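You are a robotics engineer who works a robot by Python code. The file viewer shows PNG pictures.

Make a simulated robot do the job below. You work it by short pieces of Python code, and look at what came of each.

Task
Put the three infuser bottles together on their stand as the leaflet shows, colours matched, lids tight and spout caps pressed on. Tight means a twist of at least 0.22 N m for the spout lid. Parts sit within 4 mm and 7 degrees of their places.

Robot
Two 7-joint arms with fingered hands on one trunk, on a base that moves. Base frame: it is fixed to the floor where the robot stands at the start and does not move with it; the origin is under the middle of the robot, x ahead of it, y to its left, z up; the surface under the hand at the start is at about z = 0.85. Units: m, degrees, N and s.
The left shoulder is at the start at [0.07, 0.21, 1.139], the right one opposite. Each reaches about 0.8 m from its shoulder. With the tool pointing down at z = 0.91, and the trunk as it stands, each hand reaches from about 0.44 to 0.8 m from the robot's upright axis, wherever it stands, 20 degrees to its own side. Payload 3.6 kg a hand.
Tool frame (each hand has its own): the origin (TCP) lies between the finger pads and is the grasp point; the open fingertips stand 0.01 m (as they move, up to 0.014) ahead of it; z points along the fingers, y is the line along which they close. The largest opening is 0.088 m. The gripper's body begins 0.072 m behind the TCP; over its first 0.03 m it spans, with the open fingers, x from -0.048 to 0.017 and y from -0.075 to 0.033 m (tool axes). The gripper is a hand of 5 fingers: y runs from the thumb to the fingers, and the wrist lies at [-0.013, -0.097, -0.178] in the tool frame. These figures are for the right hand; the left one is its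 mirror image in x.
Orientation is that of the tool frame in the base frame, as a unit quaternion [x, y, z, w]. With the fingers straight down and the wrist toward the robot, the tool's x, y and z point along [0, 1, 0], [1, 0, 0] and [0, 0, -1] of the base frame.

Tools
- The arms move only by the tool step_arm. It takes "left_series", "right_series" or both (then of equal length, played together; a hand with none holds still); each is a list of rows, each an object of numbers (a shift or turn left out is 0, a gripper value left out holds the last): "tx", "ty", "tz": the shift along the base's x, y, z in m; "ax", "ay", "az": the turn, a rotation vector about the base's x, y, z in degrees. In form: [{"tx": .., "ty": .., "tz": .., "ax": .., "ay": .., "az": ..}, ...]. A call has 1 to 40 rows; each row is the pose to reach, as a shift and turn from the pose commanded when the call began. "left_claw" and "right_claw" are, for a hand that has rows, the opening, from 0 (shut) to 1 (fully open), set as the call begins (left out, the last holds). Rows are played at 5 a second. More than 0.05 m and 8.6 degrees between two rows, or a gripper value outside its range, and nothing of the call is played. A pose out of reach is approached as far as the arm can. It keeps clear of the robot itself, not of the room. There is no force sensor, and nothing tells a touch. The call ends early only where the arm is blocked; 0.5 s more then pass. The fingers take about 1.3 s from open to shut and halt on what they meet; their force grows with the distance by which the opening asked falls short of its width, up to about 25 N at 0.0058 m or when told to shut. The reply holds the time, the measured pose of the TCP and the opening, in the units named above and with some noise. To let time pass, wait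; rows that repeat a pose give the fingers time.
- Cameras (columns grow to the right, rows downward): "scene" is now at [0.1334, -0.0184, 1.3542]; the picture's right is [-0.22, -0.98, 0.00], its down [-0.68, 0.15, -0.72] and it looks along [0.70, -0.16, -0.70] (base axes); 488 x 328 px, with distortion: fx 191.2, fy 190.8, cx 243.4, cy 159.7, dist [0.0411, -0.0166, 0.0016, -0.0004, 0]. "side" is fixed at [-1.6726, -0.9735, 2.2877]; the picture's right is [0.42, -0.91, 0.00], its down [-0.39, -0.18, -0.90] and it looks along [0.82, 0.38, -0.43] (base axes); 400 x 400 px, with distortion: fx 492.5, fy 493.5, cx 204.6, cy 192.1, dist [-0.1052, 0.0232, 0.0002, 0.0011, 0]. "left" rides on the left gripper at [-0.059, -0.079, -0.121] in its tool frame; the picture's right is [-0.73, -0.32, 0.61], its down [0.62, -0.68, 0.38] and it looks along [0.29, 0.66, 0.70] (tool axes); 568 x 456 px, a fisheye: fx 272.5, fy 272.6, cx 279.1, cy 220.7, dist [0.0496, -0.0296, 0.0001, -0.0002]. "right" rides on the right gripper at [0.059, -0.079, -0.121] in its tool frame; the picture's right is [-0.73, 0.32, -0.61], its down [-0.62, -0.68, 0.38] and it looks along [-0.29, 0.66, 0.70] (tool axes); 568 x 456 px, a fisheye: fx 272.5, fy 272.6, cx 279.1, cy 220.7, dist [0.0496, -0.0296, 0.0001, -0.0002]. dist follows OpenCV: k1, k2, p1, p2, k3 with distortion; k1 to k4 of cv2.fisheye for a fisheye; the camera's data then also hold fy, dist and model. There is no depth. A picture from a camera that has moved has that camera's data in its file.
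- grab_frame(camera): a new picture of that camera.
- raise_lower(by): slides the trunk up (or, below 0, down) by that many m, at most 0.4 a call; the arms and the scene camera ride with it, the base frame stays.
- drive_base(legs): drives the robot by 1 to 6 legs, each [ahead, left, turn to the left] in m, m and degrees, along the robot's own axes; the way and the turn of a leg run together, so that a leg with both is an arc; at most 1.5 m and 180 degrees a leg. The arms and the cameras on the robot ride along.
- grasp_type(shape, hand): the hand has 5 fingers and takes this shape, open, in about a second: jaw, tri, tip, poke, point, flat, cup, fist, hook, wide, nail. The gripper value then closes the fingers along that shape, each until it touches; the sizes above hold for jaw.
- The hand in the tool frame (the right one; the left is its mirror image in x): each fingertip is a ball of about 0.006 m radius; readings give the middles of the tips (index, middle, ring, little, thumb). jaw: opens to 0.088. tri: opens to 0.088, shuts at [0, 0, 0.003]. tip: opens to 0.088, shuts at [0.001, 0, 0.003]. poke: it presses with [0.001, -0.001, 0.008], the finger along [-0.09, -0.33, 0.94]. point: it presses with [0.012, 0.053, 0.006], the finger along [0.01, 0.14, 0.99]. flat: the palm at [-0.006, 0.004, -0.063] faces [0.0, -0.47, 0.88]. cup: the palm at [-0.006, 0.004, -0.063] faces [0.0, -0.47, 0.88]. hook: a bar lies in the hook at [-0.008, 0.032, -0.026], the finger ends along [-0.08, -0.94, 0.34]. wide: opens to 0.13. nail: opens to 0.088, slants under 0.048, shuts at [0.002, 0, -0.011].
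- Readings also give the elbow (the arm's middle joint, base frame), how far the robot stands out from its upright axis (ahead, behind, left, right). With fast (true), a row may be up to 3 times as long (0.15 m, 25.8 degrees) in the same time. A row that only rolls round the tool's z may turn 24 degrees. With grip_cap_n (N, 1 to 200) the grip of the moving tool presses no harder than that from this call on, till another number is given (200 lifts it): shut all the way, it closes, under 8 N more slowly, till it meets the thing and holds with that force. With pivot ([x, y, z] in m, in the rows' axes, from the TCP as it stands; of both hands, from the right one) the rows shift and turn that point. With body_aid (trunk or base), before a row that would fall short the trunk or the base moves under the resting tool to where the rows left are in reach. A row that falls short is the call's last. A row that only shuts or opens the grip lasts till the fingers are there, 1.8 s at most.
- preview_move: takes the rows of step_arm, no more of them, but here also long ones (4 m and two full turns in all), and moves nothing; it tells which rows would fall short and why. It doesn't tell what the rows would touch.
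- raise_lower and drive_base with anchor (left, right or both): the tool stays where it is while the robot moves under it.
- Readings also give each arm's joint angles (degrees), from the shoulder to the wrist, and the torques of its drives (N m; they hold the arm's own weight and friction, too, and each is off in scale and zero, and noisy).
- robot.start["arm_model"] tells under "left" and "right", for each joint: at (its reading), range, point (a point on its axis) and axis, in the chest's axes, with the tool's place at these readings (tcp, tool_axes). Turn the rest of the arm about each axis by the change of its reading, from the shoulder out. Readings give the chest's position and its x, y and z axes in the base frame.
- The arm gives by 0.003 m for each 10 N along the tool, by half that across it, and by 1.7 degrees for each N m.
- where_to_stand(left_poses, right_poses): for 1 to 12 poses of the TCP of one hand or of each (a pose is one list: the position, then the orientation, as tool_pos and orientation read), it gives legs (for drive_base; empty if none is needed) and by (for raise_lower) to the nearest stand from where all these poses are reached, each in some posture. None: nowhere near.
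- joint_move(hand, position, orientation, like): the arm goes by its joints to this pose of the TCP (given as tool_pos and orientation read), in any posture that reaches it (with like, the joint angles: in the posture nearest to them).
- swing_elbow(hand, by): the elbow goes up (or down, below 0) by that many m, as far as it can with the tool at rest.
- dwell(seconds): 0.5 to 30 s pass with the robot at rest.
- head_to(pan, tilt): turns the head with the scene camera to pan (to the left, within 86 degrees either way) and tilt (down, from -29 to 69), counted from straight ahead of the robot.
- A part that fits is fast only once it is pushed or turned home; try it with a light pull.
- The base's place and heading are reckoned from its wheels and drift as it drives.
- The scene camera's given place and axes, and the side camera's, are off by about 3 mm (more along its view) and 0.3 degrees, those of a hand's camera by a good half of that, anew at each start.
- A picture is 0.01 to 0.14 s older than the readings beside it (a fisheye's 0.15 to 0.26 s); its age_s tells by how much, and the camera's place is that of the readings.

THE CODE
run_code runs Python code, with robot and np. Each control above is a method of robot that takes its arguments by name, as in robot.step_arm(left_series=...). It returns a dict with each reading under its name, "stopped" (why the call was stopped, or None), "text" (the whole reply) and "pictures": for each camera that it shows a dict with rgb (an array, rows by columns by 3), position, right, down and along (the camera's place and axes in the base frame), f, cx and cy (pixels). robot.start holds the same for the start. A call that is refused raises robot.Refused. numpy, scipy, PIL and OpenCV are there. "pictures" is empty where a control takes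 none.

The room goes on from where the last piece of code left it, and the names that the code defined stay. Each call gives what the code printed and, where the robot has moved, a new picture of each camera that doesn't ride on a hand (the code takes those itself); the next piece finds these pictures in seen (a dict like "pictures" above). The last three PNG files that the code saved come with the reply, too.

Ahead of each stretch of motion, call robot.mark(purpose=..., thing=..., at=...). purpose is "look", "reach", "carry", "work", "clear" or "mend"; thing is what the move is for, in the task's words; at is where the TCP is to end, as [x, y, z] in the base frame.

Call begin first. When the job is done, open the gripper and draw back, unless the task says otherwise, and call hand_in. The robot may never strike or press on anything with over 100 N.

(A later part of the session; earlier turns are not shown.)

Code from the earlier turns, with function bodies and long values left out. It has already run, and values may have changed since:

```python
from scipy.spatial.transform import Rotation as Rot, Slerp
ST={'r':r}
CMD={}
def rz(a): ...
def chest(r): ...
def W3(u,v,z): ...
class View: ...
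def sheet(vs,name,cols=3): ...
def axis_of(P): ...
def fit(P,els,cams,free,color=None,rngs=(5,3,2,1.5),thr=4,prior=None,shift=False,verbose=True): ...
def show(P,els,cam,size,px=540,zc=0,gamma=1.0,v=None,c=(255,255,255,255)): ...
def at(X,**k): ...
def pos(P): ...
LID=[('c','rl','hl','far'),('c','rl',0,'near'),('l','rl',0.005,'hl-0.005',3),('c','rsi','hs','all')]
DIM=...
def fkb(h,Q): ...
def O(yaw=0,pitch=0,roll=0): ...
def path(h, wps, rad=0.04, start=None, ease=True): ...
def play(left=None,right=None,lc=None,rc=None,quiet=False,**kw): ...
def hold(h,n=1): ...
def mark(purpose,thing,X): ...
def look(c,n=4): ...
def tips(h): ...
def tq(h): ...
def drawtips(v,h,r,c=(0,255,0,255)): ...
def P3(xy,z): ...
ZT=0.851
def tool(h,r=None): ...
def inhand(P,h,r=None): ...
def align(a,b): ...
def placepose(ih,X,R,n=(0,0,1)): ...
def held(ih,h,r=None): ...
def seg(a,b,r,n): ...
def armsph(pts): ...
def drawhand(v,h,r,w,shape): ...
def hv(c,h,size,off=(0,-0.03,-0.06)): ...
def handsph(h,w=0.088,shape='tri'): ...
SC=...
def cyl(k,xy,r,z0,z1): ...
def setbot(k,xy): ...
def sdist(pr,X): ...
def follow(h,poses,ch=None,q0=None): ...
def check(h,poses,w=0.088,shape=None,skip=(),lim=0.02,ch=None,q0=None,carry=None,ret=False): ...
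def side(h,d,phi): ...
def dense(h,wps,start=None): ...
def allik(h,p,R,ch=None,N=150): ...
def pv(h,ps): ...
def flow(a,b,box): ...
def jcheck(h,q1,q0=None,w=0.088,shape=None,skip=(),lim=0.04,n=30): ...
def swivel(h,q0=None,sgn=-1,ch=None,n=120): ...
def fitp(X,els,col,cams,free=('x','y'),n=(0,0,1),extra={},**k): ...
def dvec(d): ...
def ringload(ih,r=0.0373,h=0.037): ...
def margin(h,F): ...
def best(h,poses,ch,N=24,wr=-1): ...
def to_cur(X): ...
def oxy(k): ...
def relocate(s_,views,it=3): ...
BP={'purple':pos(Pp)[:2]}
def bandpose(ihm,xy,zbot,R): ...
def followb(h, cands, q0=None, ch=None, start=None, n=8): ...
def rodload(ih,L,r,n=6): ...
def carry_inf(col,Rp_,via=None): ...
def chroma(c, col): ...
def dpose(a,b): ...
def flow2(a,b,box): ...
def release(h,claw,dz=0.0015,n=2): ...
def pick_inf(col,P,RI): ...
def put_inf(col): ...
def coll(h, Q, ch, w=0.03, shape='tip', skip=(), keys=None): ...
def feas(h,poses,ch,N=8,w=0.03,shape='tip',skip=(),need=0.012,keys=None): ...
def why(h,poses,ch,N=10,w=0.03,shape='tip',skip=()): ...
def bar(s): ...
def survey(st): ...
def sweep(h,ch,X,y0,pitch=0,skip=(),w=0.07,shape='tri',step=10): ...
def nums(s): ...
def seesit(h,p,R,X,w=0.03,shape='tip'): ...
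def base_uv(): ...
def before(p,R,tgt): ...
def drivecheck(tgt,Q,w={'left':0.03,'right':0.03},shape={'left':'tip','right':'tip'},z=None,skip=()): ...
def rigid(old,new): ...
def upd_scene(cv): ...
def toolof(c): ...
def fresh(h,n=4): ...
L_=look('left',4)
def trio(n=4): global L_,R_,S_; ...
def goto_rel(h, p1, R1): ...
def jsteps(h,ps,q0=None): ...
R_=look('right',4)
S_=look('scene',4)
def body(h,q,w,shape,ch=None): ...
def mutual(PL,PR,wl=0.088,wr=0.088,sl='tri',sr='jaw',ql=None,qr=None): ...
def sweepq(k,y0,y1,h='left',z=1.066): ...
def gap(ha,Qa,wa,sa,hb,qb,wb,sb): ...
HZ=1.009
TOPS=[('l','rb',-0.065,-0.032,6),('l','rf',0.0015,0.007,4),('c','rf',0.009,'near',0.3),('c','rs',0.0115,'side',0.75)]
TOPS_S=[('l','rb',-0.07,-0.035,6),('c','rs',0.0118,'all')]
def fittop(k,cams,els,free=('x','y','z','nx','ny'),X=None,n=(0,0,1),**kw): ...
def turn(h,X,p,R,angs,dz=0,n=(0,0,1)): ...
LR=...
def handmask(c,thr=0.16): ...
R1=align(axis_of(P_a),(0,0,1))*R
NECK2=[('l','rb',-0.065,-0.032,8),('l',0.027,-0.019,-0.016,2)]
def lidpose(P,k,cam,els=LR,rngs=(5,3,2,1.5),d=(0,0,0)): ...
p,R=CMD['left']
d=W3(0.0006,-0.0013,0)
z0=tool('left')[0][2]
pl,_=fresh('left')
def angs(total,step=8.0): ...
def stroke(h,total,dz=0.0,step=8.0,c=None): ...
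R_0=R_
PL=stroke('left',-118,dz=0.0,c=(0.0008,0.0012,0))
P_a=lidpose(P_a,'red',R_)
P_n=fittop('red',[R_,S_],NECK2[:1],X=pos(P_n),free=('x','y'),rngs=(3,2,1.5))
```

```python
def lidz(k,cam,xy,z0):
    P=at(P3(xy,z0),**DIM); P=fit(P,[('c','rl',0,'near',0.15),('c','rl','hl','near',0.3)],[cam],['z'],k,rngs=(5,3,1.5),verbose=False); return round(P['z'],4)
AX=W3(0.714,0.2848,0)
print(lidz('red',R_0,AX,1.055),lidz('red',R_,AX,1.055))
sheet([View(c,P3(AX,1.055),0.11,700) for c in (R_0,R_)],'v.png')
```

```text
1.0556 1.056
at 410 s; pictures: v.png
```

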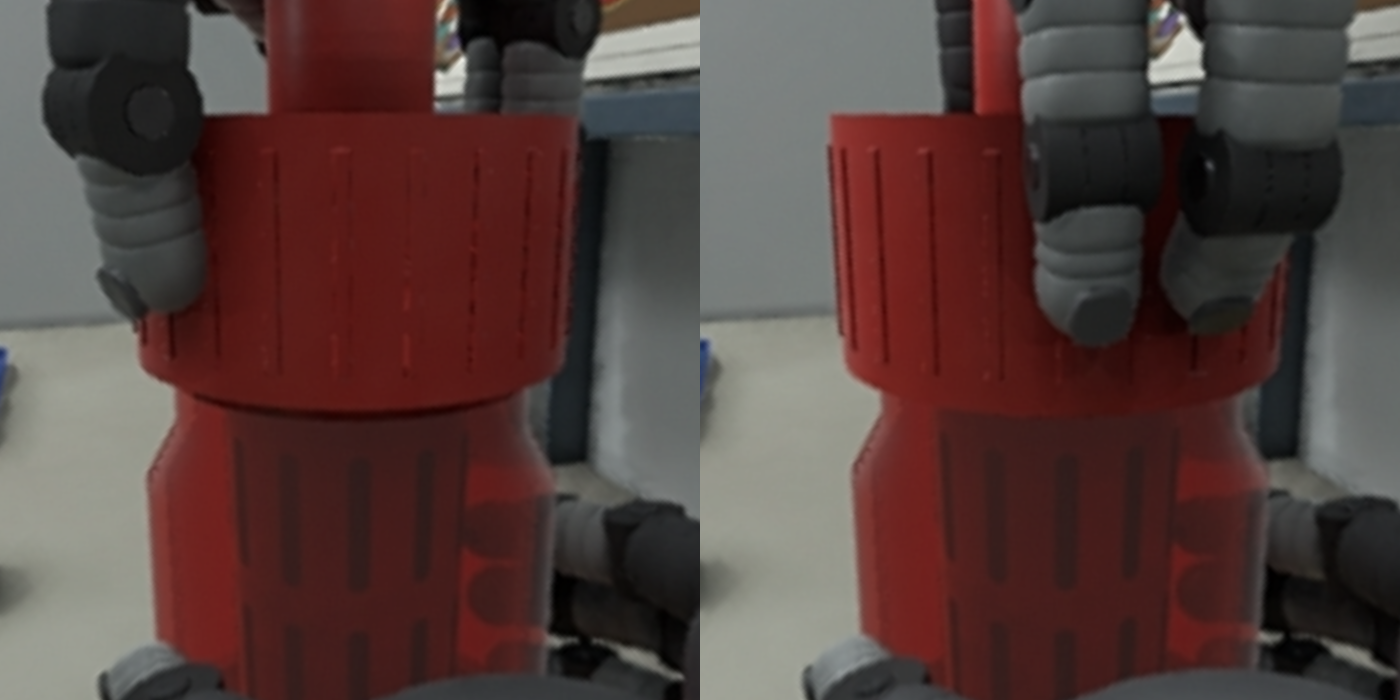

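```python
def rollback(h,total,step=13.0,wait=2):
    p,R=CMD[h]; return [(p,R)]*wait+[(p,R*Rot.from_rotvec([0,0,-np.radians(a)])) for a in angs(total,step)]
def regrip(h,total,cap=14,open_=0.9,shift=(0,0,0)):
    ps=rollback(h,total); k='lc' if h=='left' else 'rc'
    try: play(**{h:ps,k:open_},quiet=True)
    except robot.Refused as e:
        print('refused',e); play(**{h:rollback(h,total,8.2),k:open_},quiet=True)
    p,R=CMD[h]; R=align(R.apply([0,0,-1.]),(0,0,1))*R
    play(**{h:[(p+shift,R)]*3,k:0},grip_cap_n=cap)
ps=rollback('left',124); jsteps('left',ps); check('left',ps,w=0.08,shape='tri',skip=('red',)); mutual(ps,hold('right'),wl=0.08,wr=0.064)
regrip('left',124,shift=np.array([0,0,0.001])); print(tips('left')[[0,1,4]],tq('left'),tq('right'))
R_1=look('right',3); print(lidz('red',R_1,AX,1.055))
sheet([View(c,P3(AX,1.055),0.11,600) for c in (R_0,R_1)],'v.png')
```

```text
jstep [2, 0, 9, 18, 20, 23, 25, 24, 19, 14, 11, 8, 4] margin (3.6543630739781676, 2)
left 13 rows; ik fails [] q end [108, -19, -119, 72, 79, -69, 106] | 
  arms apart 30 mm ('tip', 'palm', 3)
t 415.3 stopped None base uv [0.177 0.218] 25.6 chest z 1.2857
  left [0.7142 0.2845 1.0735] yaw/pitch/roll 33.9 0.1 0.2 w 0.0622 tri q [  97  -14 -104   72   64  -81  100] err [-1.6  1.3 -0.2] 0.3
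  right [0.7156 0.2825 1.0099] yaw/pitch/roll 17.3 -0.8 79.8 w 0.0593 jaw q [  8  50 -27  99 132 -21  -3] err [-1.5 -0.6  1.6] 0.2
[[-0.0067  0.0361  0.0034]
 [ 0.007   0.0362  0.0034]
 [-0.0004 -0.0379  0.0033]] [12.08  1.14  5.5  -2.01 -0.33 -0.01 -0.07] [6.46 8.1  5.13 4.14 0.3  0.13 0.  ]
1.0561
at 415 s; pictures: scene, side, v.png
```

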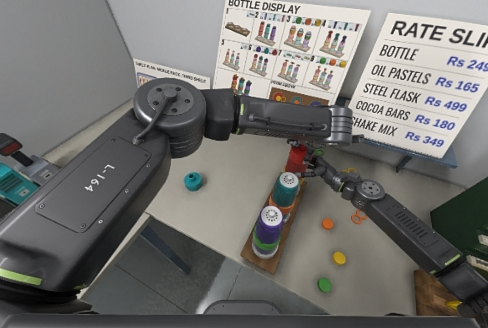

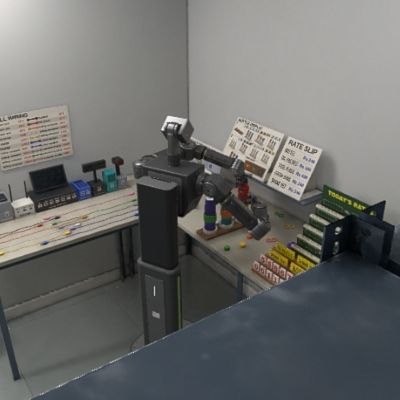

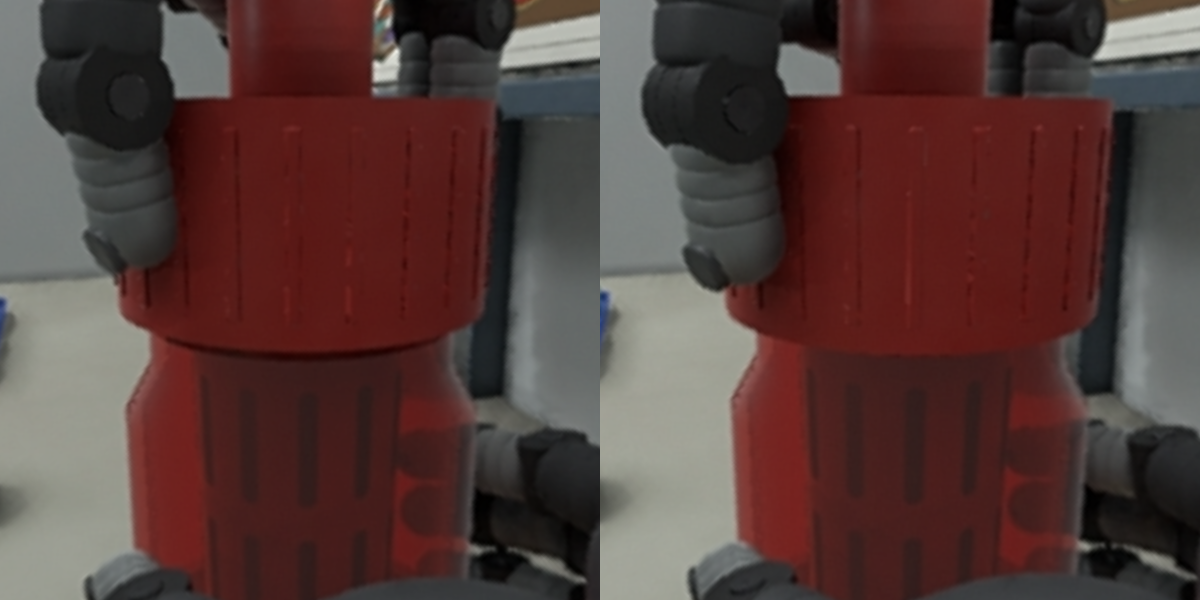

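```python
PL=stroke('left',-122,dz=-0.0015,c=(0,0,0))
play(left=PL); print(tq('left'),tq('right')); print(tips('left')[[0,1,4]])
R_2=look('right',3); print(lidz('red',R_2,AX,1.055))
sheet([View(c,P3(AX,1.05),0.11,530) for c in (R_0,R_,R_2)],'v.png')
```

```text
t 419.6 stopped None base uv [0.177 0.218] 25.6 chest z 1.2907
  left [0.7148 0.2843 1.073 ] yaw/pitch/roll -88.2 0.2 -0.1 w 0.0582 tri q [ 84 -10 -86  44 116 -72 -66] err [-1.1  1.1  0.8] 0.3
  right [0.7149 0.2828 1.0103] yaw/pitch/roll 19.5 1.6 79.8 w 0.0589 jaw q [  7  49 -26  99 132 -21  -4] err [-2.2 -0.3  2. ] 0.3
[14.25 -0.45  5.01  0.78  0.9  -0.33  0.03] [6.62 8.29 5.42 3.1  0.31 0.49 0.06]
[[-0.0074  0.0349  0.0042]
 [ 0.0086  0.0348  0.0038]
 [ 0.0001 -0.0354  0.0038]]
1.0531
at 420 s; pictures: scene, side, v.png
```

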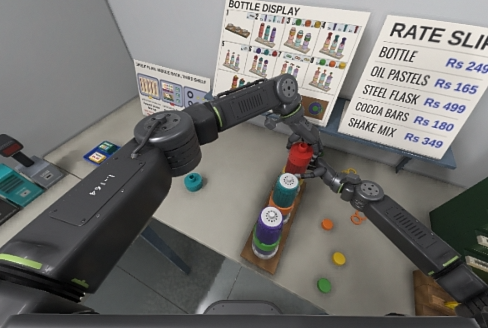

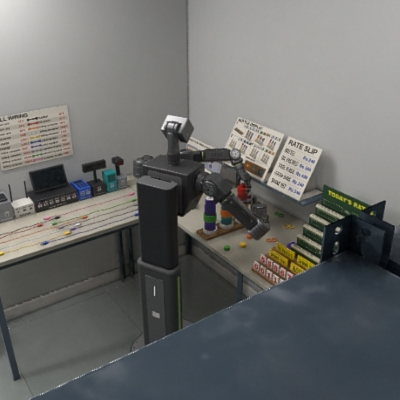

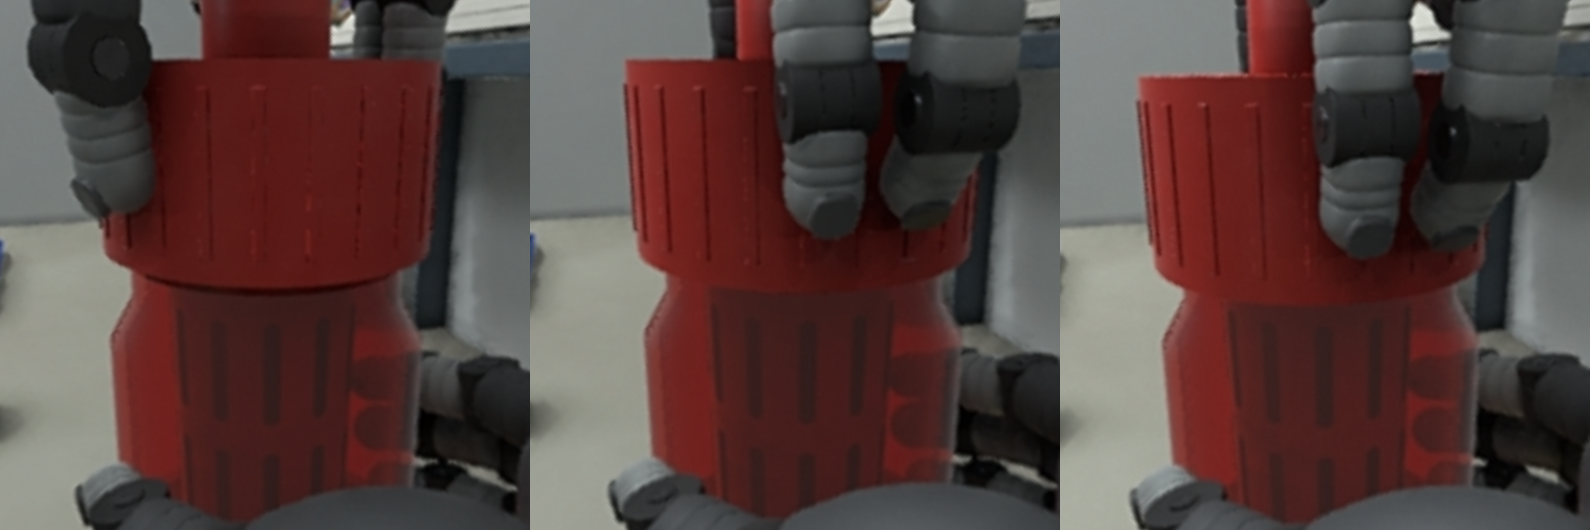

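```python
def jac(h,q=None):
    c,C=chest(ST['r']); q=np.array(ST['r'][h+'_joint angles'] if q is None else q,float); P,M,pts,axs=fkb(h,q[None]); a=axs[0]@C.T; r=(P[0]-pts[0])@C.T
    return np.c_[np.cross(a,r),a]
LOG=[]
def state(h,tag=''):
    o='right' if h=='left' else 'left'; p,R=tool(h); e=np.degrees((R*CMD[h][1].inv()).as_rotvec()); eo=np.degrees((tool(o)[1]*CMD[o][1].inv()).as_rotvec())
    LOG.append((tag,h,ST['r'])); print(tag,'tq',tq(h),'other',tq(o)[3:],'yaw lag %.2f other %.2f'%(e[2],eo[2]),'x tips',(tips(h)[[0,1,4],0]*1000).round(1),'Jz',jac(h)[4:,5].round(2))
regrip('left',120,cap=12,shift=np.array([0,0,-0.0005])); state('left','gripped')
RS=[look('right',2)]
for a in (-32,-25):
    play(left=stroke('left',a,dz=a*0.006/360),quiet=True); state('left',str(a)); RS.append(look('right',2)); print(lidz('red',RS[-1],AX,1.052))
    if tq('left')[6]<-0.3: break
sheet([View(c,P3(AX,1.05),0.11,530) for c in RS],'v.png')
```

```text
t 425.7 stopped None base uv [0.177 0.218] 25.6 chest z 1.288
  left [0.7135 0.2843 1.072 ] yaw/pitch/roll 31.8 0.1 0.2 w 0.0574 tri q [  95  -13 -103   74   62  -81   99] err [-2.3  1.1  0.3] 0.3
  right [0.7157 0.2826 1.01  ] yaw/pitch/roll 17.6 -0.5 79.9 w 0.0587 jaw q [  8  50 -27  99 132 -21  -4] err [-1.4 -0.5  1.7] 0.1
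gripped tq [12.89  1.32  6.01 -1.62 -0.53  0.01 -0.06] other [ 4.23  0.26 -0.04 -0.05] yaw lag -0.23 other 0.03 x tips [-6.3  7.5 -0.3] Jz [ 0.21 -0.6   0.8 ]
-32 tq [12.49  0.61  6.93 -0.07 -0.25  0.31 -0.1 ] other [ 3.92  0.28  0.23 -0.06] yaw lag 0.01 other 0.05 x tips [-6.3  8.2  0.2] Jz [ 0.09 -0.56  0.8 ]
1.0522
-25 tq [14.   -0.41  7.75  0.45  0.2   0.73 -0.02] other [ 3.27  0.2   0.38 -0.01] yaw lag 0.39 other 0.05 x tips [-6.3  8.2  1.4] Jz [ 0.05 -0.36  0.8 ]
1.0528
at 430 s; pictures: scene, side, v.png
```

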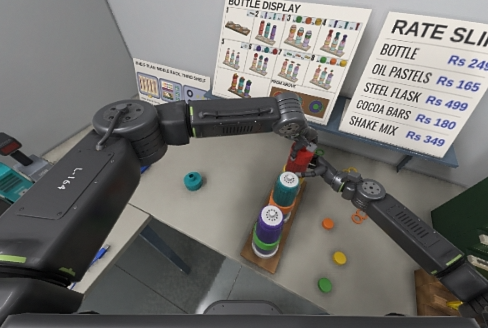

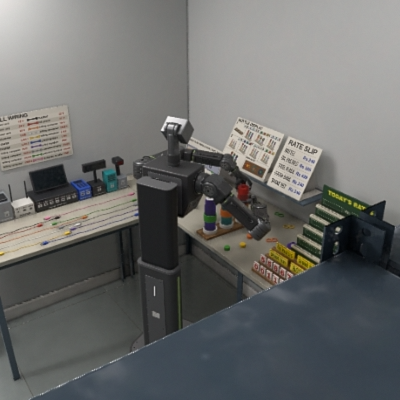

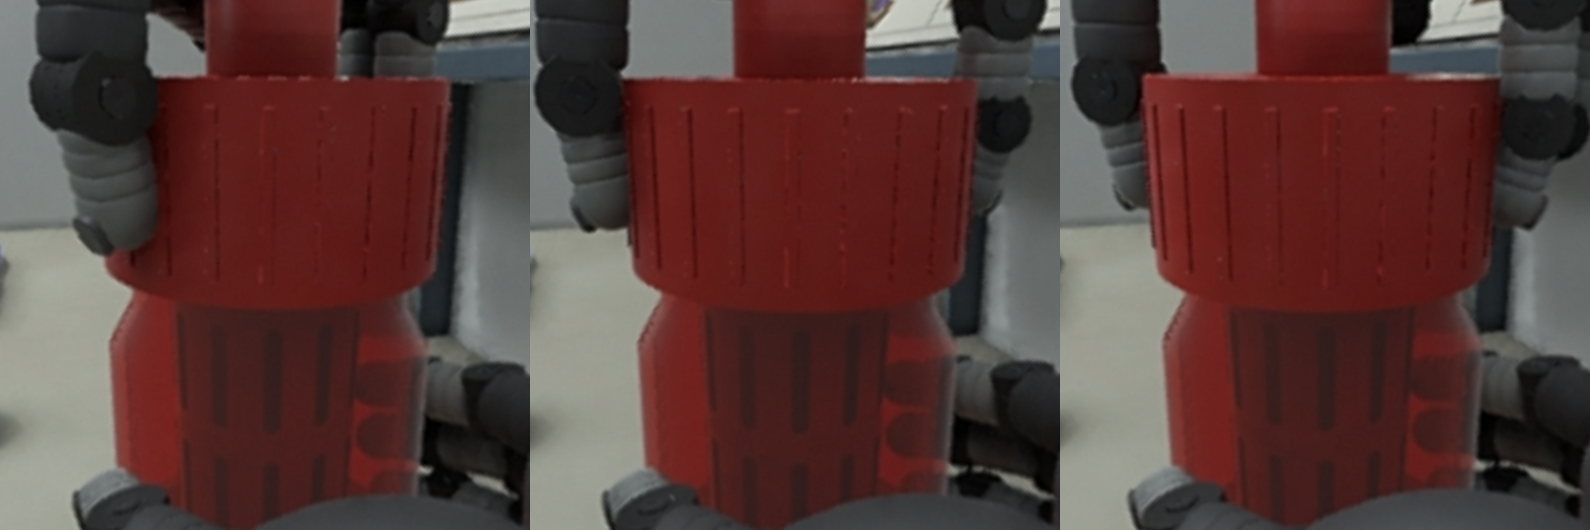

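```python
RS=[RS[-1]]
for a in (-32,-30):
    play(left=stroke('left',a,dz=a*0.006/360),quiet=True); state('left',str(a)); RS.append(look('right',2)); print(lidz('red',RS[-1],AX,1.052))
    if tq('left')[6]<-0.3: break
sheet([View(c,P3(AX,1.05),0.11,530) for c in RS],'v.png')
```

```text
-32 tq [14.47 -1.46  7.18  1.05  0.84  0.61 -0.01] other [3.48 0.25 0.15 0.04] yaw lag -0.06 other -0.01 x tips [-6.3  8.2 -0.5] Jz [-0.02  0.18  0.8 ]
1.0524
-30 tq [14.68 -1.54  5.37  0.66  1.21 -0.25  0.02] other [3.14 0.28 0.34 0.02] yaw lag 0.15 other -0.01 x tips [-6.1  8.9 -0.5] Jz [0.02 0.54 0.8 ]
1.0513
at 433 s; pictures: scene, side, v.png
```

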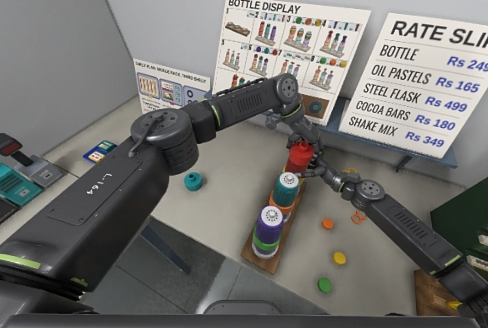

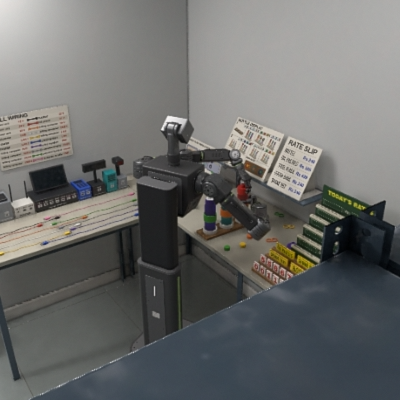

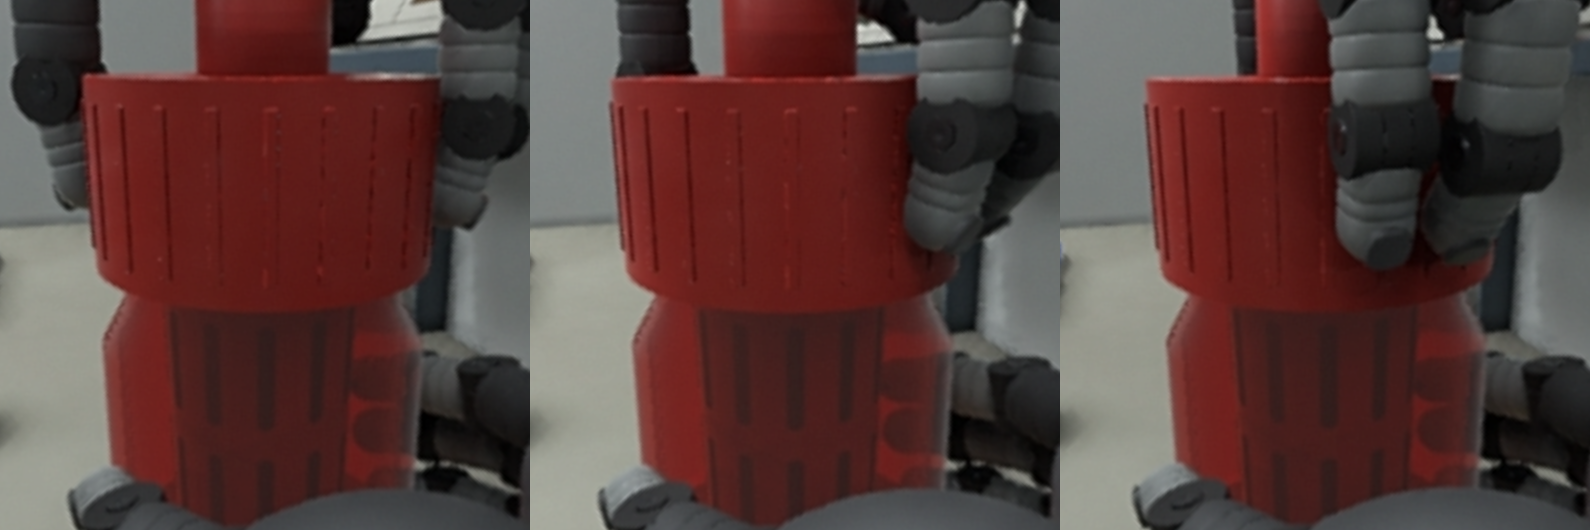

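```python
regrip('left',117,cap=12,shift=np.array([0,0,-0.0003])); state('left','gripped')
RS=[look('right',2)]
for a in (-37.5,-37.5,-37.5):
    play(left=stroke('left',a,dz=a*0.004/360),quiet=True); state('left',str(a)); RS.append(look('right',2)); print(lidz('red',RS[-1],AX,1.051))
    if tq('left')[6]<-0.22: break
sheet([View(c,P3(AX,1.05),0.11,400) for c in RS],'v.png',4)
```

```text
t 438.9 stopped None base uv [0.177 0.218] 25.6 chest z 1.2817
  left [0.7144 0.2835 1.0686] yaw/pitch/roll 29.8 -0.1 0.2 w 0.0596 tri q [  95  -12 -102   74   60  -81   96] err [-1.4  0.3 -0.8] 0.3
  right [0.7155 0.2827 1.0101] yaw/pitch/roll 17.9 -0.1 79.8 w 0.059 jaw q [  8  50 -27 100 132 -20  -2] err [-1.6 -0.5  1.8] 0.2
gripped tq [12.33  1.    5.8  -1.55 -0.36 -0.05 -0.06] other [ 3.75  0.28  0.1  -0.07] yaw lag -0.18 other -0.03 x tips [-7.1  7.1  0.1] Jz [ 0.19 -0.6   0.8 ]
-37.5 tq [12.42  0.4   6.78  0.29 -0.02  0.38 -0.08] other [ 3.16  0.19  0.16 -0.05] yaw lag 0.23 other 0.04 x tips [-7.1  7.1 -1.5] Jz [ 0.08 -0.52  0.8 ]
1.0509
-37.5 tq [13.22  0.57  6.84 -0.36  0.18  0.56 -0.07] other [ 3.55  0.21 -0.01 -0.03] yaw lag 0.13 other -0.08 x tips [-7.1  7.1  1.2] Jz [ 0.01 -0.03  0.8 ]
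1.0503
-37.5 tq [13.92 -1.07  5.23  0.82  0.94 -0.12 -0.01] other [ 3.16  0.29  0.27 -0.04] yaw lag -0.26 other -0.08 x tips [-7.1  7.6  0. ] Jz [-0.01  0.5   0.8 ]
1.0496
at 444 s; pictures: scene, side, v.png
```

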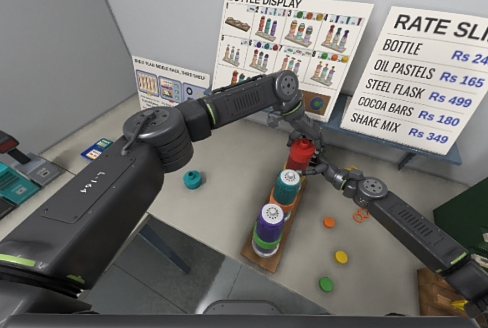

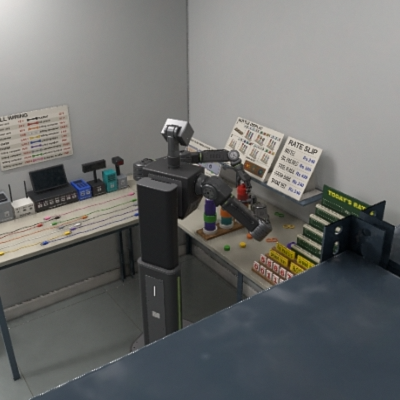

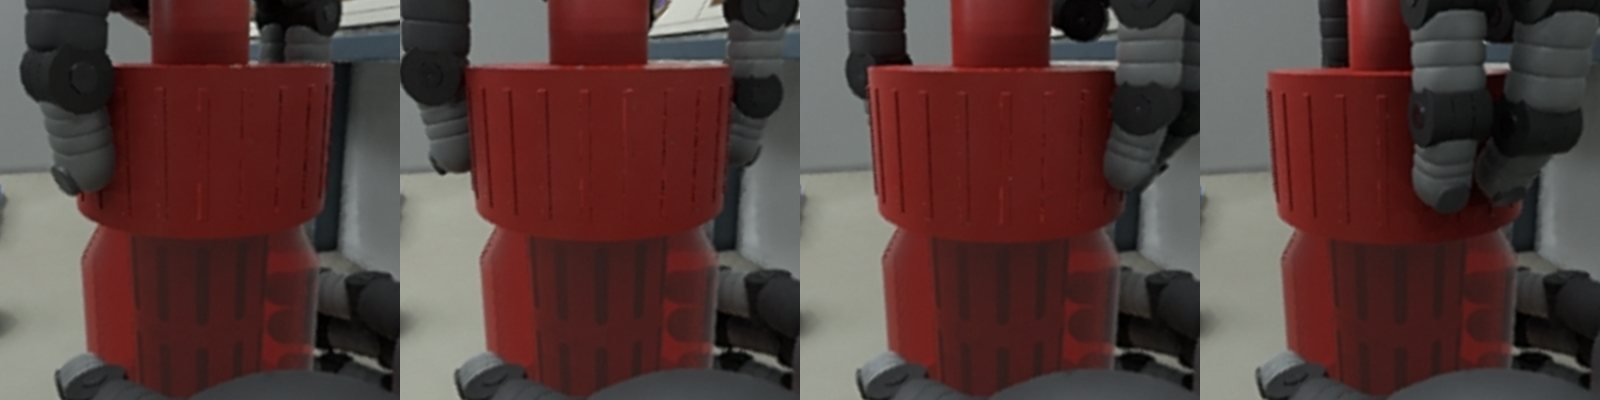

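```python
regrip('left',112,cap=12,shift=np.array([0,0,0.0])); state('left','gripped')
RS=[look('right',2)]
for a in (-67.5,-52.5):
    play(left=stroke('left',a,dz=a*0.0046/360),quiet=True); state('left',str(a)); RS.append(look('right',2)); print(lidz('red',RS[-1],AX,1.049))
    if tq('left')[6]<-0.22: break
sheet([View(c,P3(AX,1.05),0.11,530) for c in RS],'v.png',4)
```

```text
t 450.2 stopped None base uv [0.177 0.218] 25.6 chest z 1.2739
  left [0.7134 0.2838 1.068 ] yaw/pitch/roll 29.3 0.2 0.0 w 0.0591 tri q [  96  -12 -102   75   61  -81   96] err [-2.4  0.6 -0.2] 0.2
  right [0.7156 0.2827 1.0099] yaw/pitch/roll 17.7 -0.5 79.8 w 0.0589 jaw q [  8  52 -27 101 132 -19  -1] err [-1.6 -0.4  1.6] 0.3
gripped tq [12.55  1.67  5.81 -1.47 -0.42 -0.1  -0.06] other [ 3.86  0.28  0.16 -0.04] yaw lag -0.16 other 0.15 x tips [-7.1  7.7  0.5] Jz [ 0.19 -0.6   0.8 ]
-67.5 tq [12.63 -0.57  5.7   0.09  0.49  0.36 -0.04] other [3.44 0.25 0.45 0.01] yaw lag 0.10 other 0.04 x tips [-7.1  7.7  0.5] Jz [ 0.04 -0.17  0.8 ]
1.0503
-52.5 tq [12.8  -1.51  4.    0.58  0.95 -0.23 -0.01] other [3.55 0.21 0.29 0.02] yaw lag -0.13 other 0.04 x tips [-7.1  7.7  0.5] Jz [-0.    0.57  0.79]
1.0487
at 455 s; pictures: scene, side, v.png
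```

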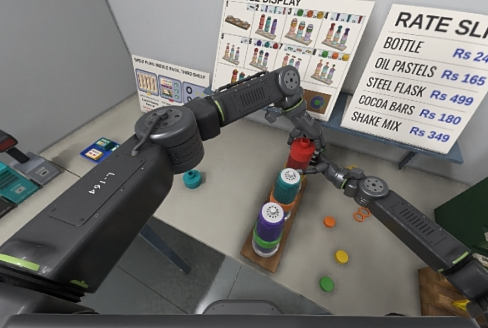

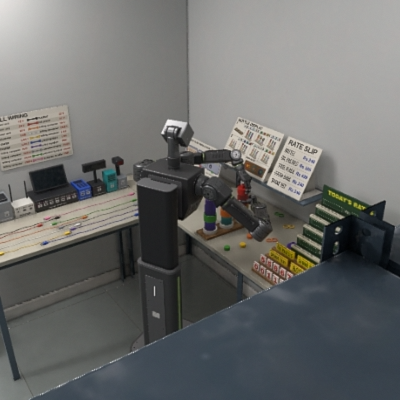

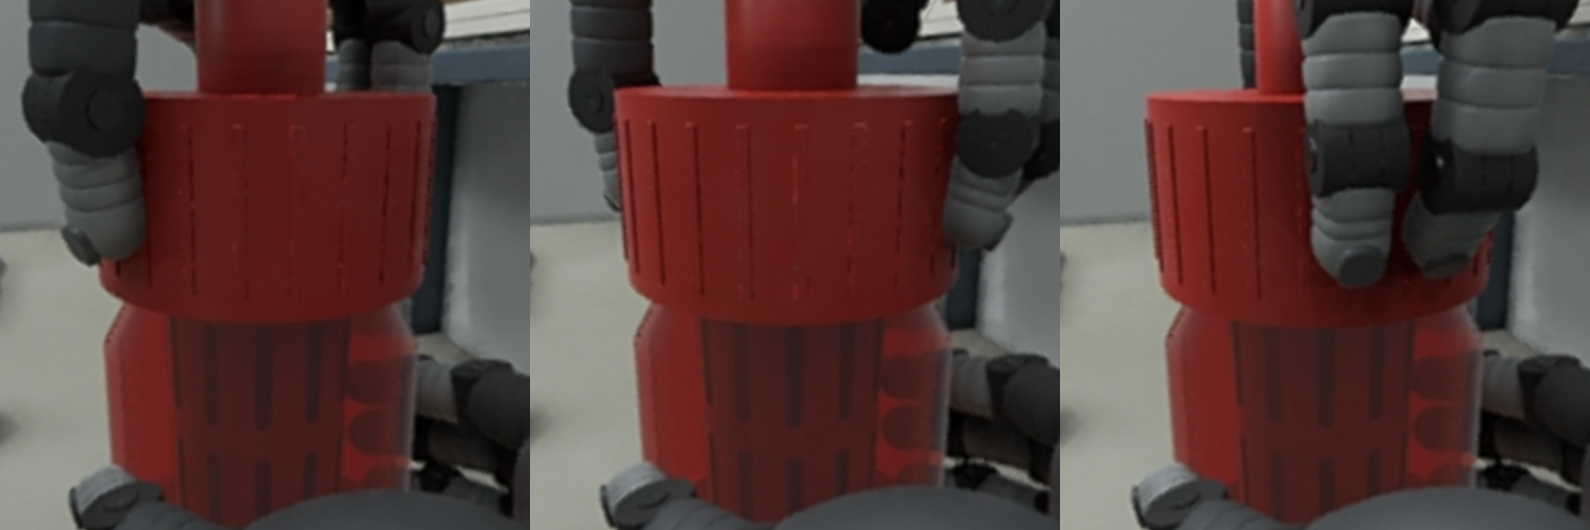

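```python
regrip('left',120,cap=12,shift=np.array([0,0,0.0])); state('left','gripped')
RS=[look('right',2)]
for a in (-52.5,-37.5,-30):
    play(left=stroke('left',a,dz=a*0.004/360),quiet=True); state('left',str(a)); RS.append(look('right',2)); print(lidz('red',RS[-1],AX,1.048))
    if tq('left')[6]<-0.2: break
sheet([View(c,P3(AX,1.05),0.11,400) for c in RS],'v.png',4)
```

```text
t 461.0 stopped None base uv [0.177 0.218] 25.6 chest z 1.2668
  left [0.7145 0.284  1.0673] yaw/pitch/roll 29.3 0.3 -0.2 w 0.057 tri q [  97  -12 -101   75   62  -81   96] err [-1.4  0.9  0.7] 0.4
  right [0.7156 0.2828 1.01  ] yaw/pitch/roll 17.7 -0.5 79.8 w 0.059 jaw q [  9  53 -28 102 131 -18   1] err [-1.5 -0.3  1.7] 0.3
gripped tq [12.83  1.98  5.69 -1.7  -0.47 -0.08 -0.03] other [ 3.7   0.28  0.12 -0.06] yaw lag -0.16 other 0.15 x tips [-7.2  7.2  0.1] Jz [ 0.19 -0.6   0.8 ]
-52.5 tq [12.95  0.69  6.9  -0.13  0.01  0.52 -0.1 ] other [ 3.23  0.17  0.28 -0.08] yaw lag 0.20 other -0.03 x tips [-7.2  7.3  0.4] Jz [ 0.06 -0.39  0.8 ]
1.048
-37.5 tq [12.59 -0.46  5.68  0.53  0.61  0.45 -0.02] other [ 3.59  0.25  0.05 -0.02] yaw lag 0.12 other 0.04 x tips [-6.8  7.3  0.8] Jz [-0.06  0.23  0.8 ]
1.0467
-30 tq [13.53 -1.97  4.61  1.1   1.13 -0.19 -0.13] other [ 3.92  0.27  0.11 -0.02] yaw lag -0.02 other -0.24 x tips [-6.8  8.3 -1. ] Jz [-0.    0.56  0.8 ]
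1.0483
at 467 s; pictures: scene, side, v.png
```

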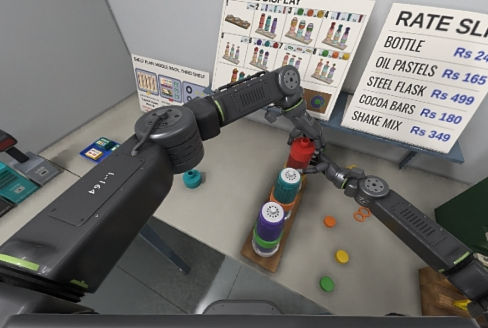

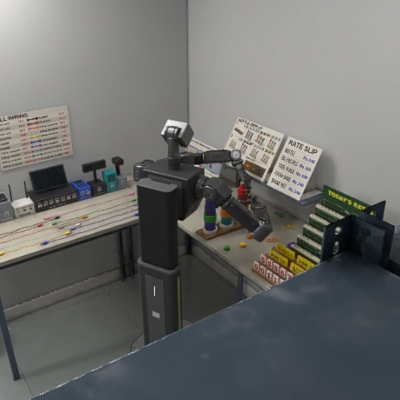

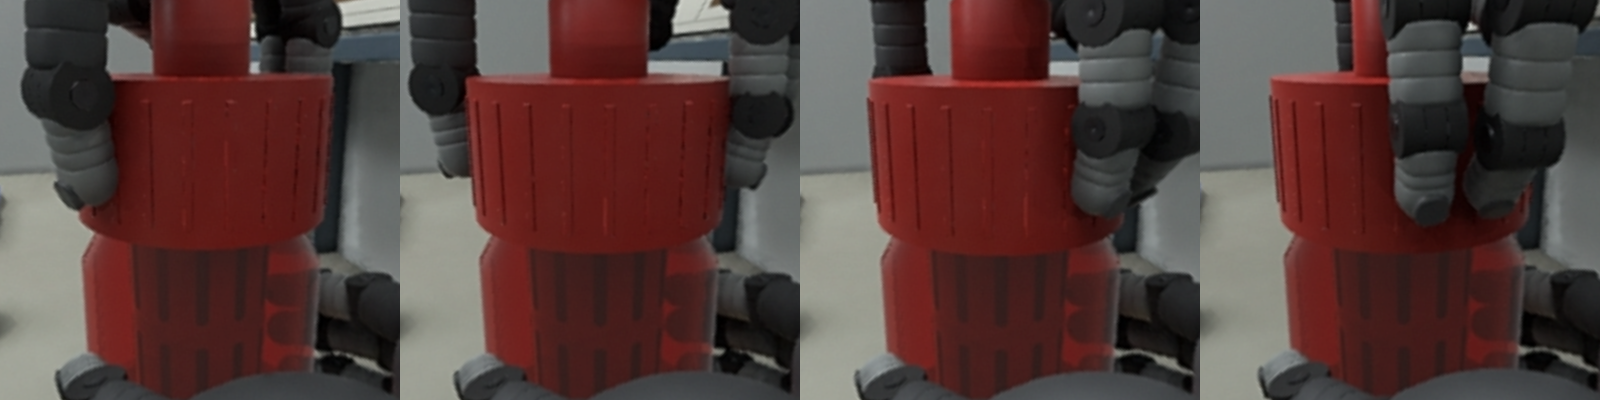

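```python
PL=stroke('left',-8,step=4); jsteps('left',PL); print(pv('left',PL))
RS=[RS[-1]]
play(left=PL); state('left','-8'); RS.append(look('right',2))
sheet([View(c,P3(AX,1.05),0.11,700) for c in RS],'v.png',4)
```

```text
jstep [7, 9, 21] margin (1.0, 6)
every row is in reach
t 467.9 stopped None base uv [0.177 0.218] 25.6 chest z 1.2591
  left [0.7153 0.284  1.0657] yaw/pitch/roll -98.0 0.3 -0.1 w 0.0572 tri q [ 91 -18 -99  28 136 -80 -82] err [-0.6  0.9  0.4] 0.6
  right [0.7169 0.283  1.0104] yaw/pitch/roll 18.7 1.1 79.8 w 0.059 jaw q [  9  54 -28 104 130 -17   3] err [-0.2 -0.1  2.1] 0.5
-8 tq [14.06 -0.91  3.96 -0.6   0.88 -0.07 -0.27] other [ 4.54  0.28 -0.22  0.01] yaw lag 0.55 other -0.41 x tips [-6.8  6.7 -1.5] Jz [0.07 0.6  0.8 ]
at 468 s; pictures: scene, side, v.png
```

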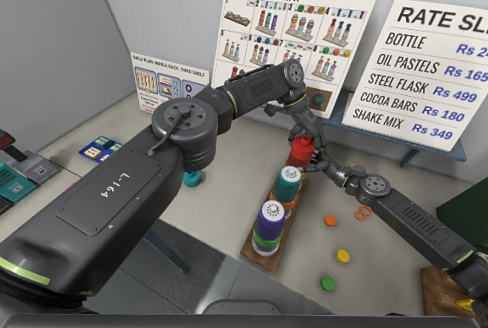

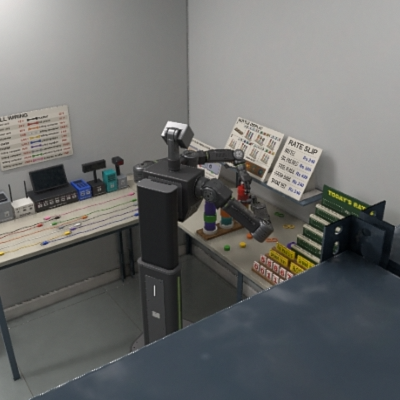

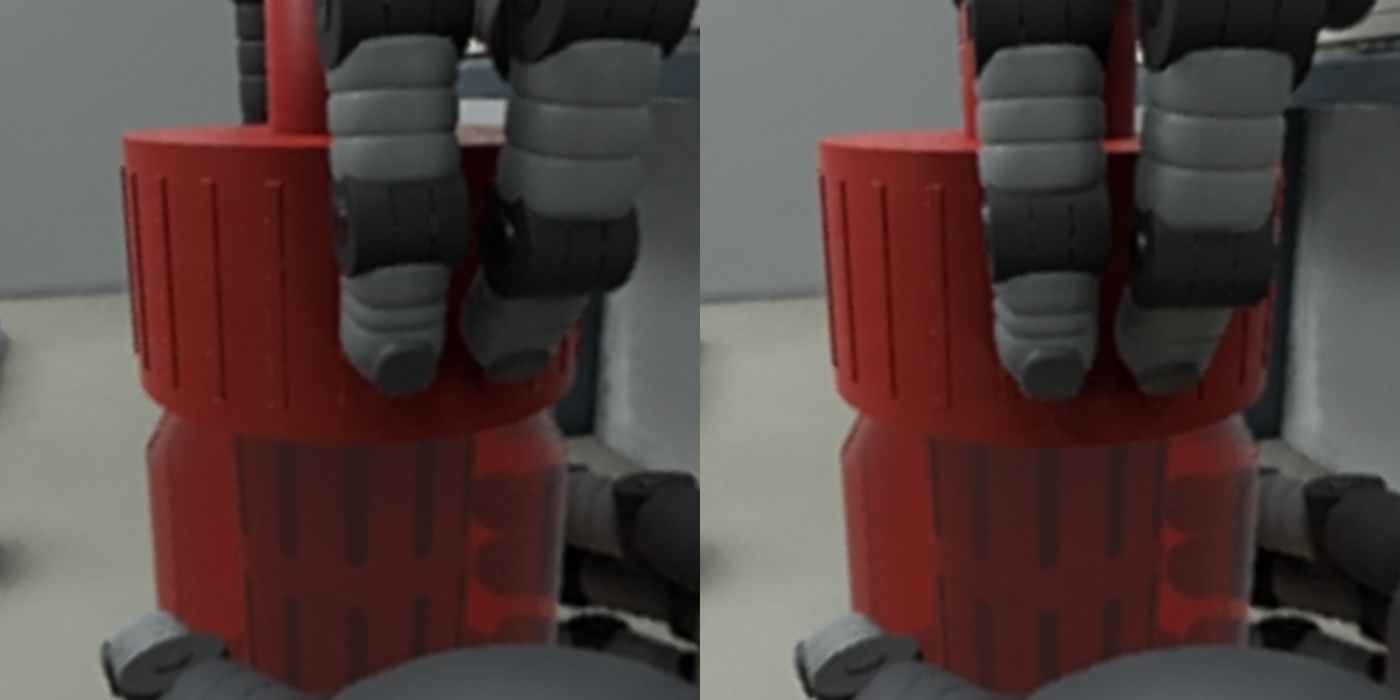

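```python
PR=stroke('right',5.5,step=2.5,c=(0,0,0.002)); check('right',PR,w=0.064,shape='jaw',skip=('red',),lim=0.03)
play(right=PR); state('left','counter'); RS=[RS[-1],look('right',2)]
sheet([View(c,P3(AX,1.05),0.11,700) for c in RS],'v.png',4)
```

```text
right 4 rows; ik fails [] q end [13, 51, -28, 98, 132, -27, 0] | 
t 469.0 stopped None base uv [0.177 0.218] 25.6 chest z 1.2592
  left [0.7156 0.2842 1.0658] yaw/pitch/roll -97.8 0.3 -0.4 w 0.0574 tri q [ 91 -18 -99  28 136 -80 -82] err [-0.2  1.1  0.5] 0.8
  right [0.7163 0.283  1.0104] yaw/pitch/roll 23.8 1.2 79.8 w 0.059 jaw q [ 11  52 -27 100 131 -25   1] err [-1.  -0.2  2.1] 0.9
counter tq [14.38  0.2   4.09 -0.43  0.82  0.05 -0.3 ] other [ 4.36  0.38 -0.71 -0.1 ] yaw lag 0.66 other -0.83 x tips [-6.8  6.7 -1.5] Jz [0.07 0.6  0.8 ]
at 469 s; pictures: scene, side, v.png
```

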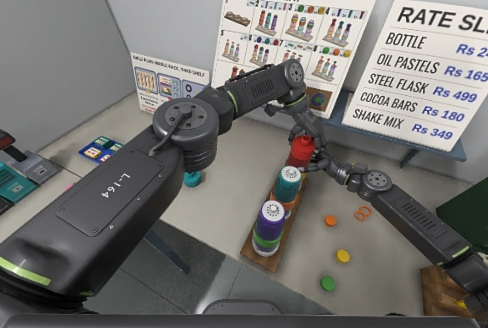

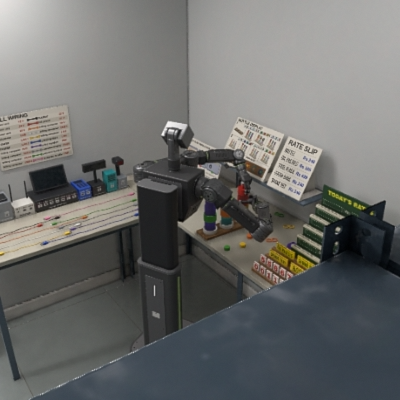

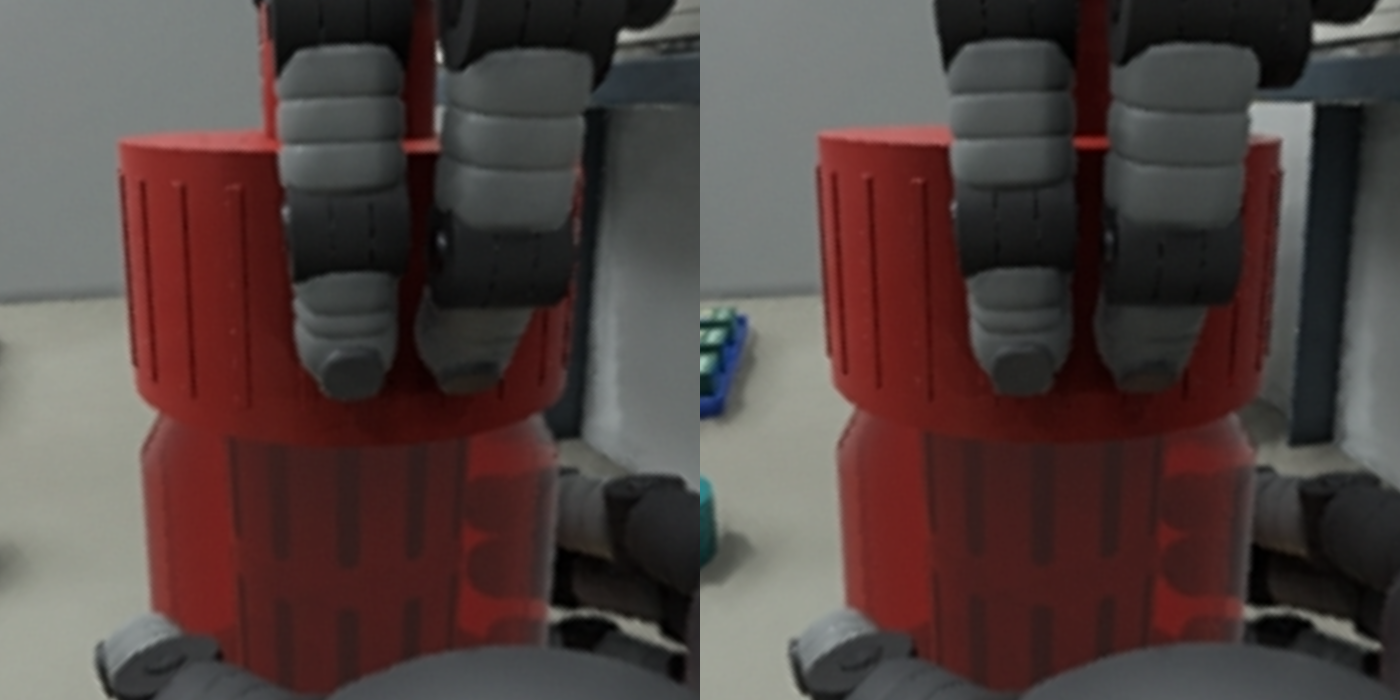

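```python
p,R=CMD['left']; mark('clear','red lid',p+[0,0,0.05])
play(left=hold('left',2),lc=1.0,quiet=True); print(tq('left'),tq('right'))
S_=look('scene',6)
PLd=fitp(P3(oxy('lid_teal'),ZT),LID,'teal',[S_],rngs=(3,2,1.5))
GLd=P3((pos(PLd)[:2]+oxy('lid_teal'))/2,ZT+0.0205); RLd=O(10)
for k in ('red.inf','red.str'): SC.pop(k,None)
cyl('red.lid',BP['red'],0.033,1.047,1.082); cyl('red.spout',BP['red'],0.012,1.08,1.102)
PL=path('left',[(p+[0,0,0.06],O(-80),0.02),(W3(0.68,0.42,1.10),O(-45)),(GLd+[0,0,0.09],RLd),(GLd+[0,0,0.045],RLd,0.025)],rad=0.035)
check('left',PL+[(GLd,RLd)],skip=('lid_teal',),lim=0.03); jsteps('left',PL); print(pv('left',PL))
b,Rb=CMD['right']; dt=102
Rh=side('right',dt,82); H=P3(BP['teal'],HZ+0.001)-Rh.apply([0,0,0.002])+W3(0.002,0,0); pre=H-dvec(dt)*0.066+[0,0,0.008]
PR=[(b,Rb)]*2+path('right',[(b-dvec(105)*0.075+[0,0,0.008],side('right',108,80),0.025),(pre,Rh,0.035)],rad=0.02)
check('right',PR+path('right',[(H,Rh,0.02)],start=(pre,Rh)),shape='jaw',lim=0.02); jsteps('right',PR); mutual(PL,PR); print(pv('right',PR))
```

```text
[14.5   1.24  3.7  -1.38  0.47  0.09 -0.03] [ 6.79  8.2   5.04  3.43  0.26 -0.04 -0.1 ]
x=0.8163(0.3) y=0.2612(0.3) n [94] e 0.22 
  at [0.5818 0.6293 0.851 ] tilt [0. 0.]
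left 18 rows; ik fails [] q end [92, 42, -133, 97, 31, -30, 85] | red.spout:tip 4@4, red.lid:thumb 9@0, table:tip 11@17, red.neck:tip 16@0
  jstep [3, 9, 10, 10, 9, 8, 8, 9, 10, 12, 22, 26, 13, 8, 7, 5, 2] margin (1.0, 3)
every row is in reach
right 15 rows; ik fails [] q end [-12, 56, -25, 127, 136, 4, -10] | teal.band:tip 8@14, red.band:tip 8@0, red:tip 9@0, teal:tip 10@14
  jstep [2, 0, 2, 4, 4, 8, 8, 8, 7, 3] margin (18.186726306689707, 4)
  arms apart 38 mm ('tip', 'palm', 0)
every row is in reach
at 472 s; pictures: scene, side
```

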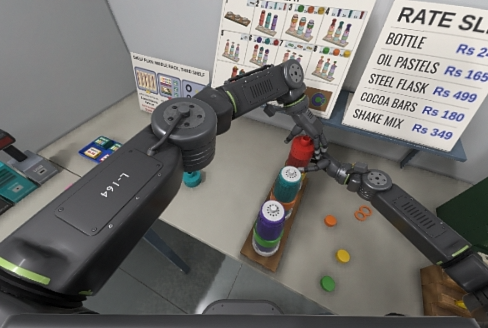

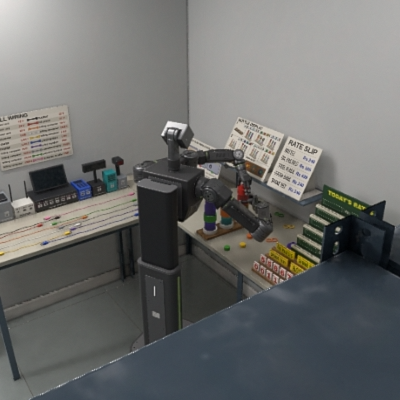

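```python
PL=path('left',[(p+[0,0,0.075],O(-75),0.022),(W3(0.68,0.42,1.125),O(-45)),(GLd+[0,0,0.09],RLd),(GLd+[0,0,0.045],RLd,0.025)],rad=0.03)
check('left',PL+[(GLd,RLd)],skip=('lid_teal',),lim=0.03); jsteps('left',PL); print(pv('left',PL))
mark('reach','teal lid, and the teal bottle to hold it',GLd)
play(left=PL,right=PR,rc=1.0)
trio(); fresh('left'); fresh('right')
PLd=fitp(pos(PLd),LID,'teal',[L_],rngs=(4,2,1.5))
PT=fittop('teal',[S_,R_],[TOPS_S,TOPS],rngs=(4,2,1.5)); PB=fittop('teal',[S_,R_],NECK2[:1],free=('x','y'),rngs=(4,2,1.5))
sheet([drawtips(show(PLd,LID,L_,0.16,520,zc=0.02),'left',ST['r']),drawtips(show(PT,TOPS,R_,0.25,520,zc=-0.03),'right',ST['r']),show(PT,TOPS_S,S_,0.3,520,zc=-0.03)],'v.png')
```

```text
left 18 rows; ik fails [] q end [92, 42, -134, 97, 31, -30, 86] | red.lid:thumb 9@0, red.spout:curl 9@0, table:tip 11@17, red.neck:tip 16@0
  jstep [4, 10, 10, 10, 10, 8, 8, 8, 10, 12, 19, 27, 14, 9, 7, 5, 2] margin (1.0, 3)
every row is in reach
t 476.4 stopped None base uv [0.177 0.218] 25.6 chest z 1.259
  left [0.5798 0.6302 0.9178] yaw/pitch/roll 9.8 0.1 -0.1 w 0.0873 tri q [  92   49 -123  104   41  -36   70] err [-2.2  0.4  1.3] 0.2
  right [0.6142 0.2219 1.0208] yaw/pitch/roll 11.0 -1.1 81.6 w 0.0843 jaw q [-32  54   0 127 135 -10  -8] err [-1.5  0.6  2.5] 0.5
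x=0.8188(0.2) y=0.2625(0.2) n [84] e 0.52 
  at [0.5834 0.6317 0.851 ] tilt [0. 0.]
x=0.6634(0.1) y=-0.0446(0.2) z=1.0649(0.1) nx=-0.0140(3.7) ny=-0.0015(4.1) n [24, 38] e 0.16 
  at [0.5994 0.2878 1.0649] tilt [-0.7 -0.5]
x=0.6646(0.4) y=-0.0444(0.4) n [7, 16] e 0.28 
  at [0.6003 0.2886 1.066 ] tilt [0. 0.]
at 476 s; pictures: scene, side, v.png
```

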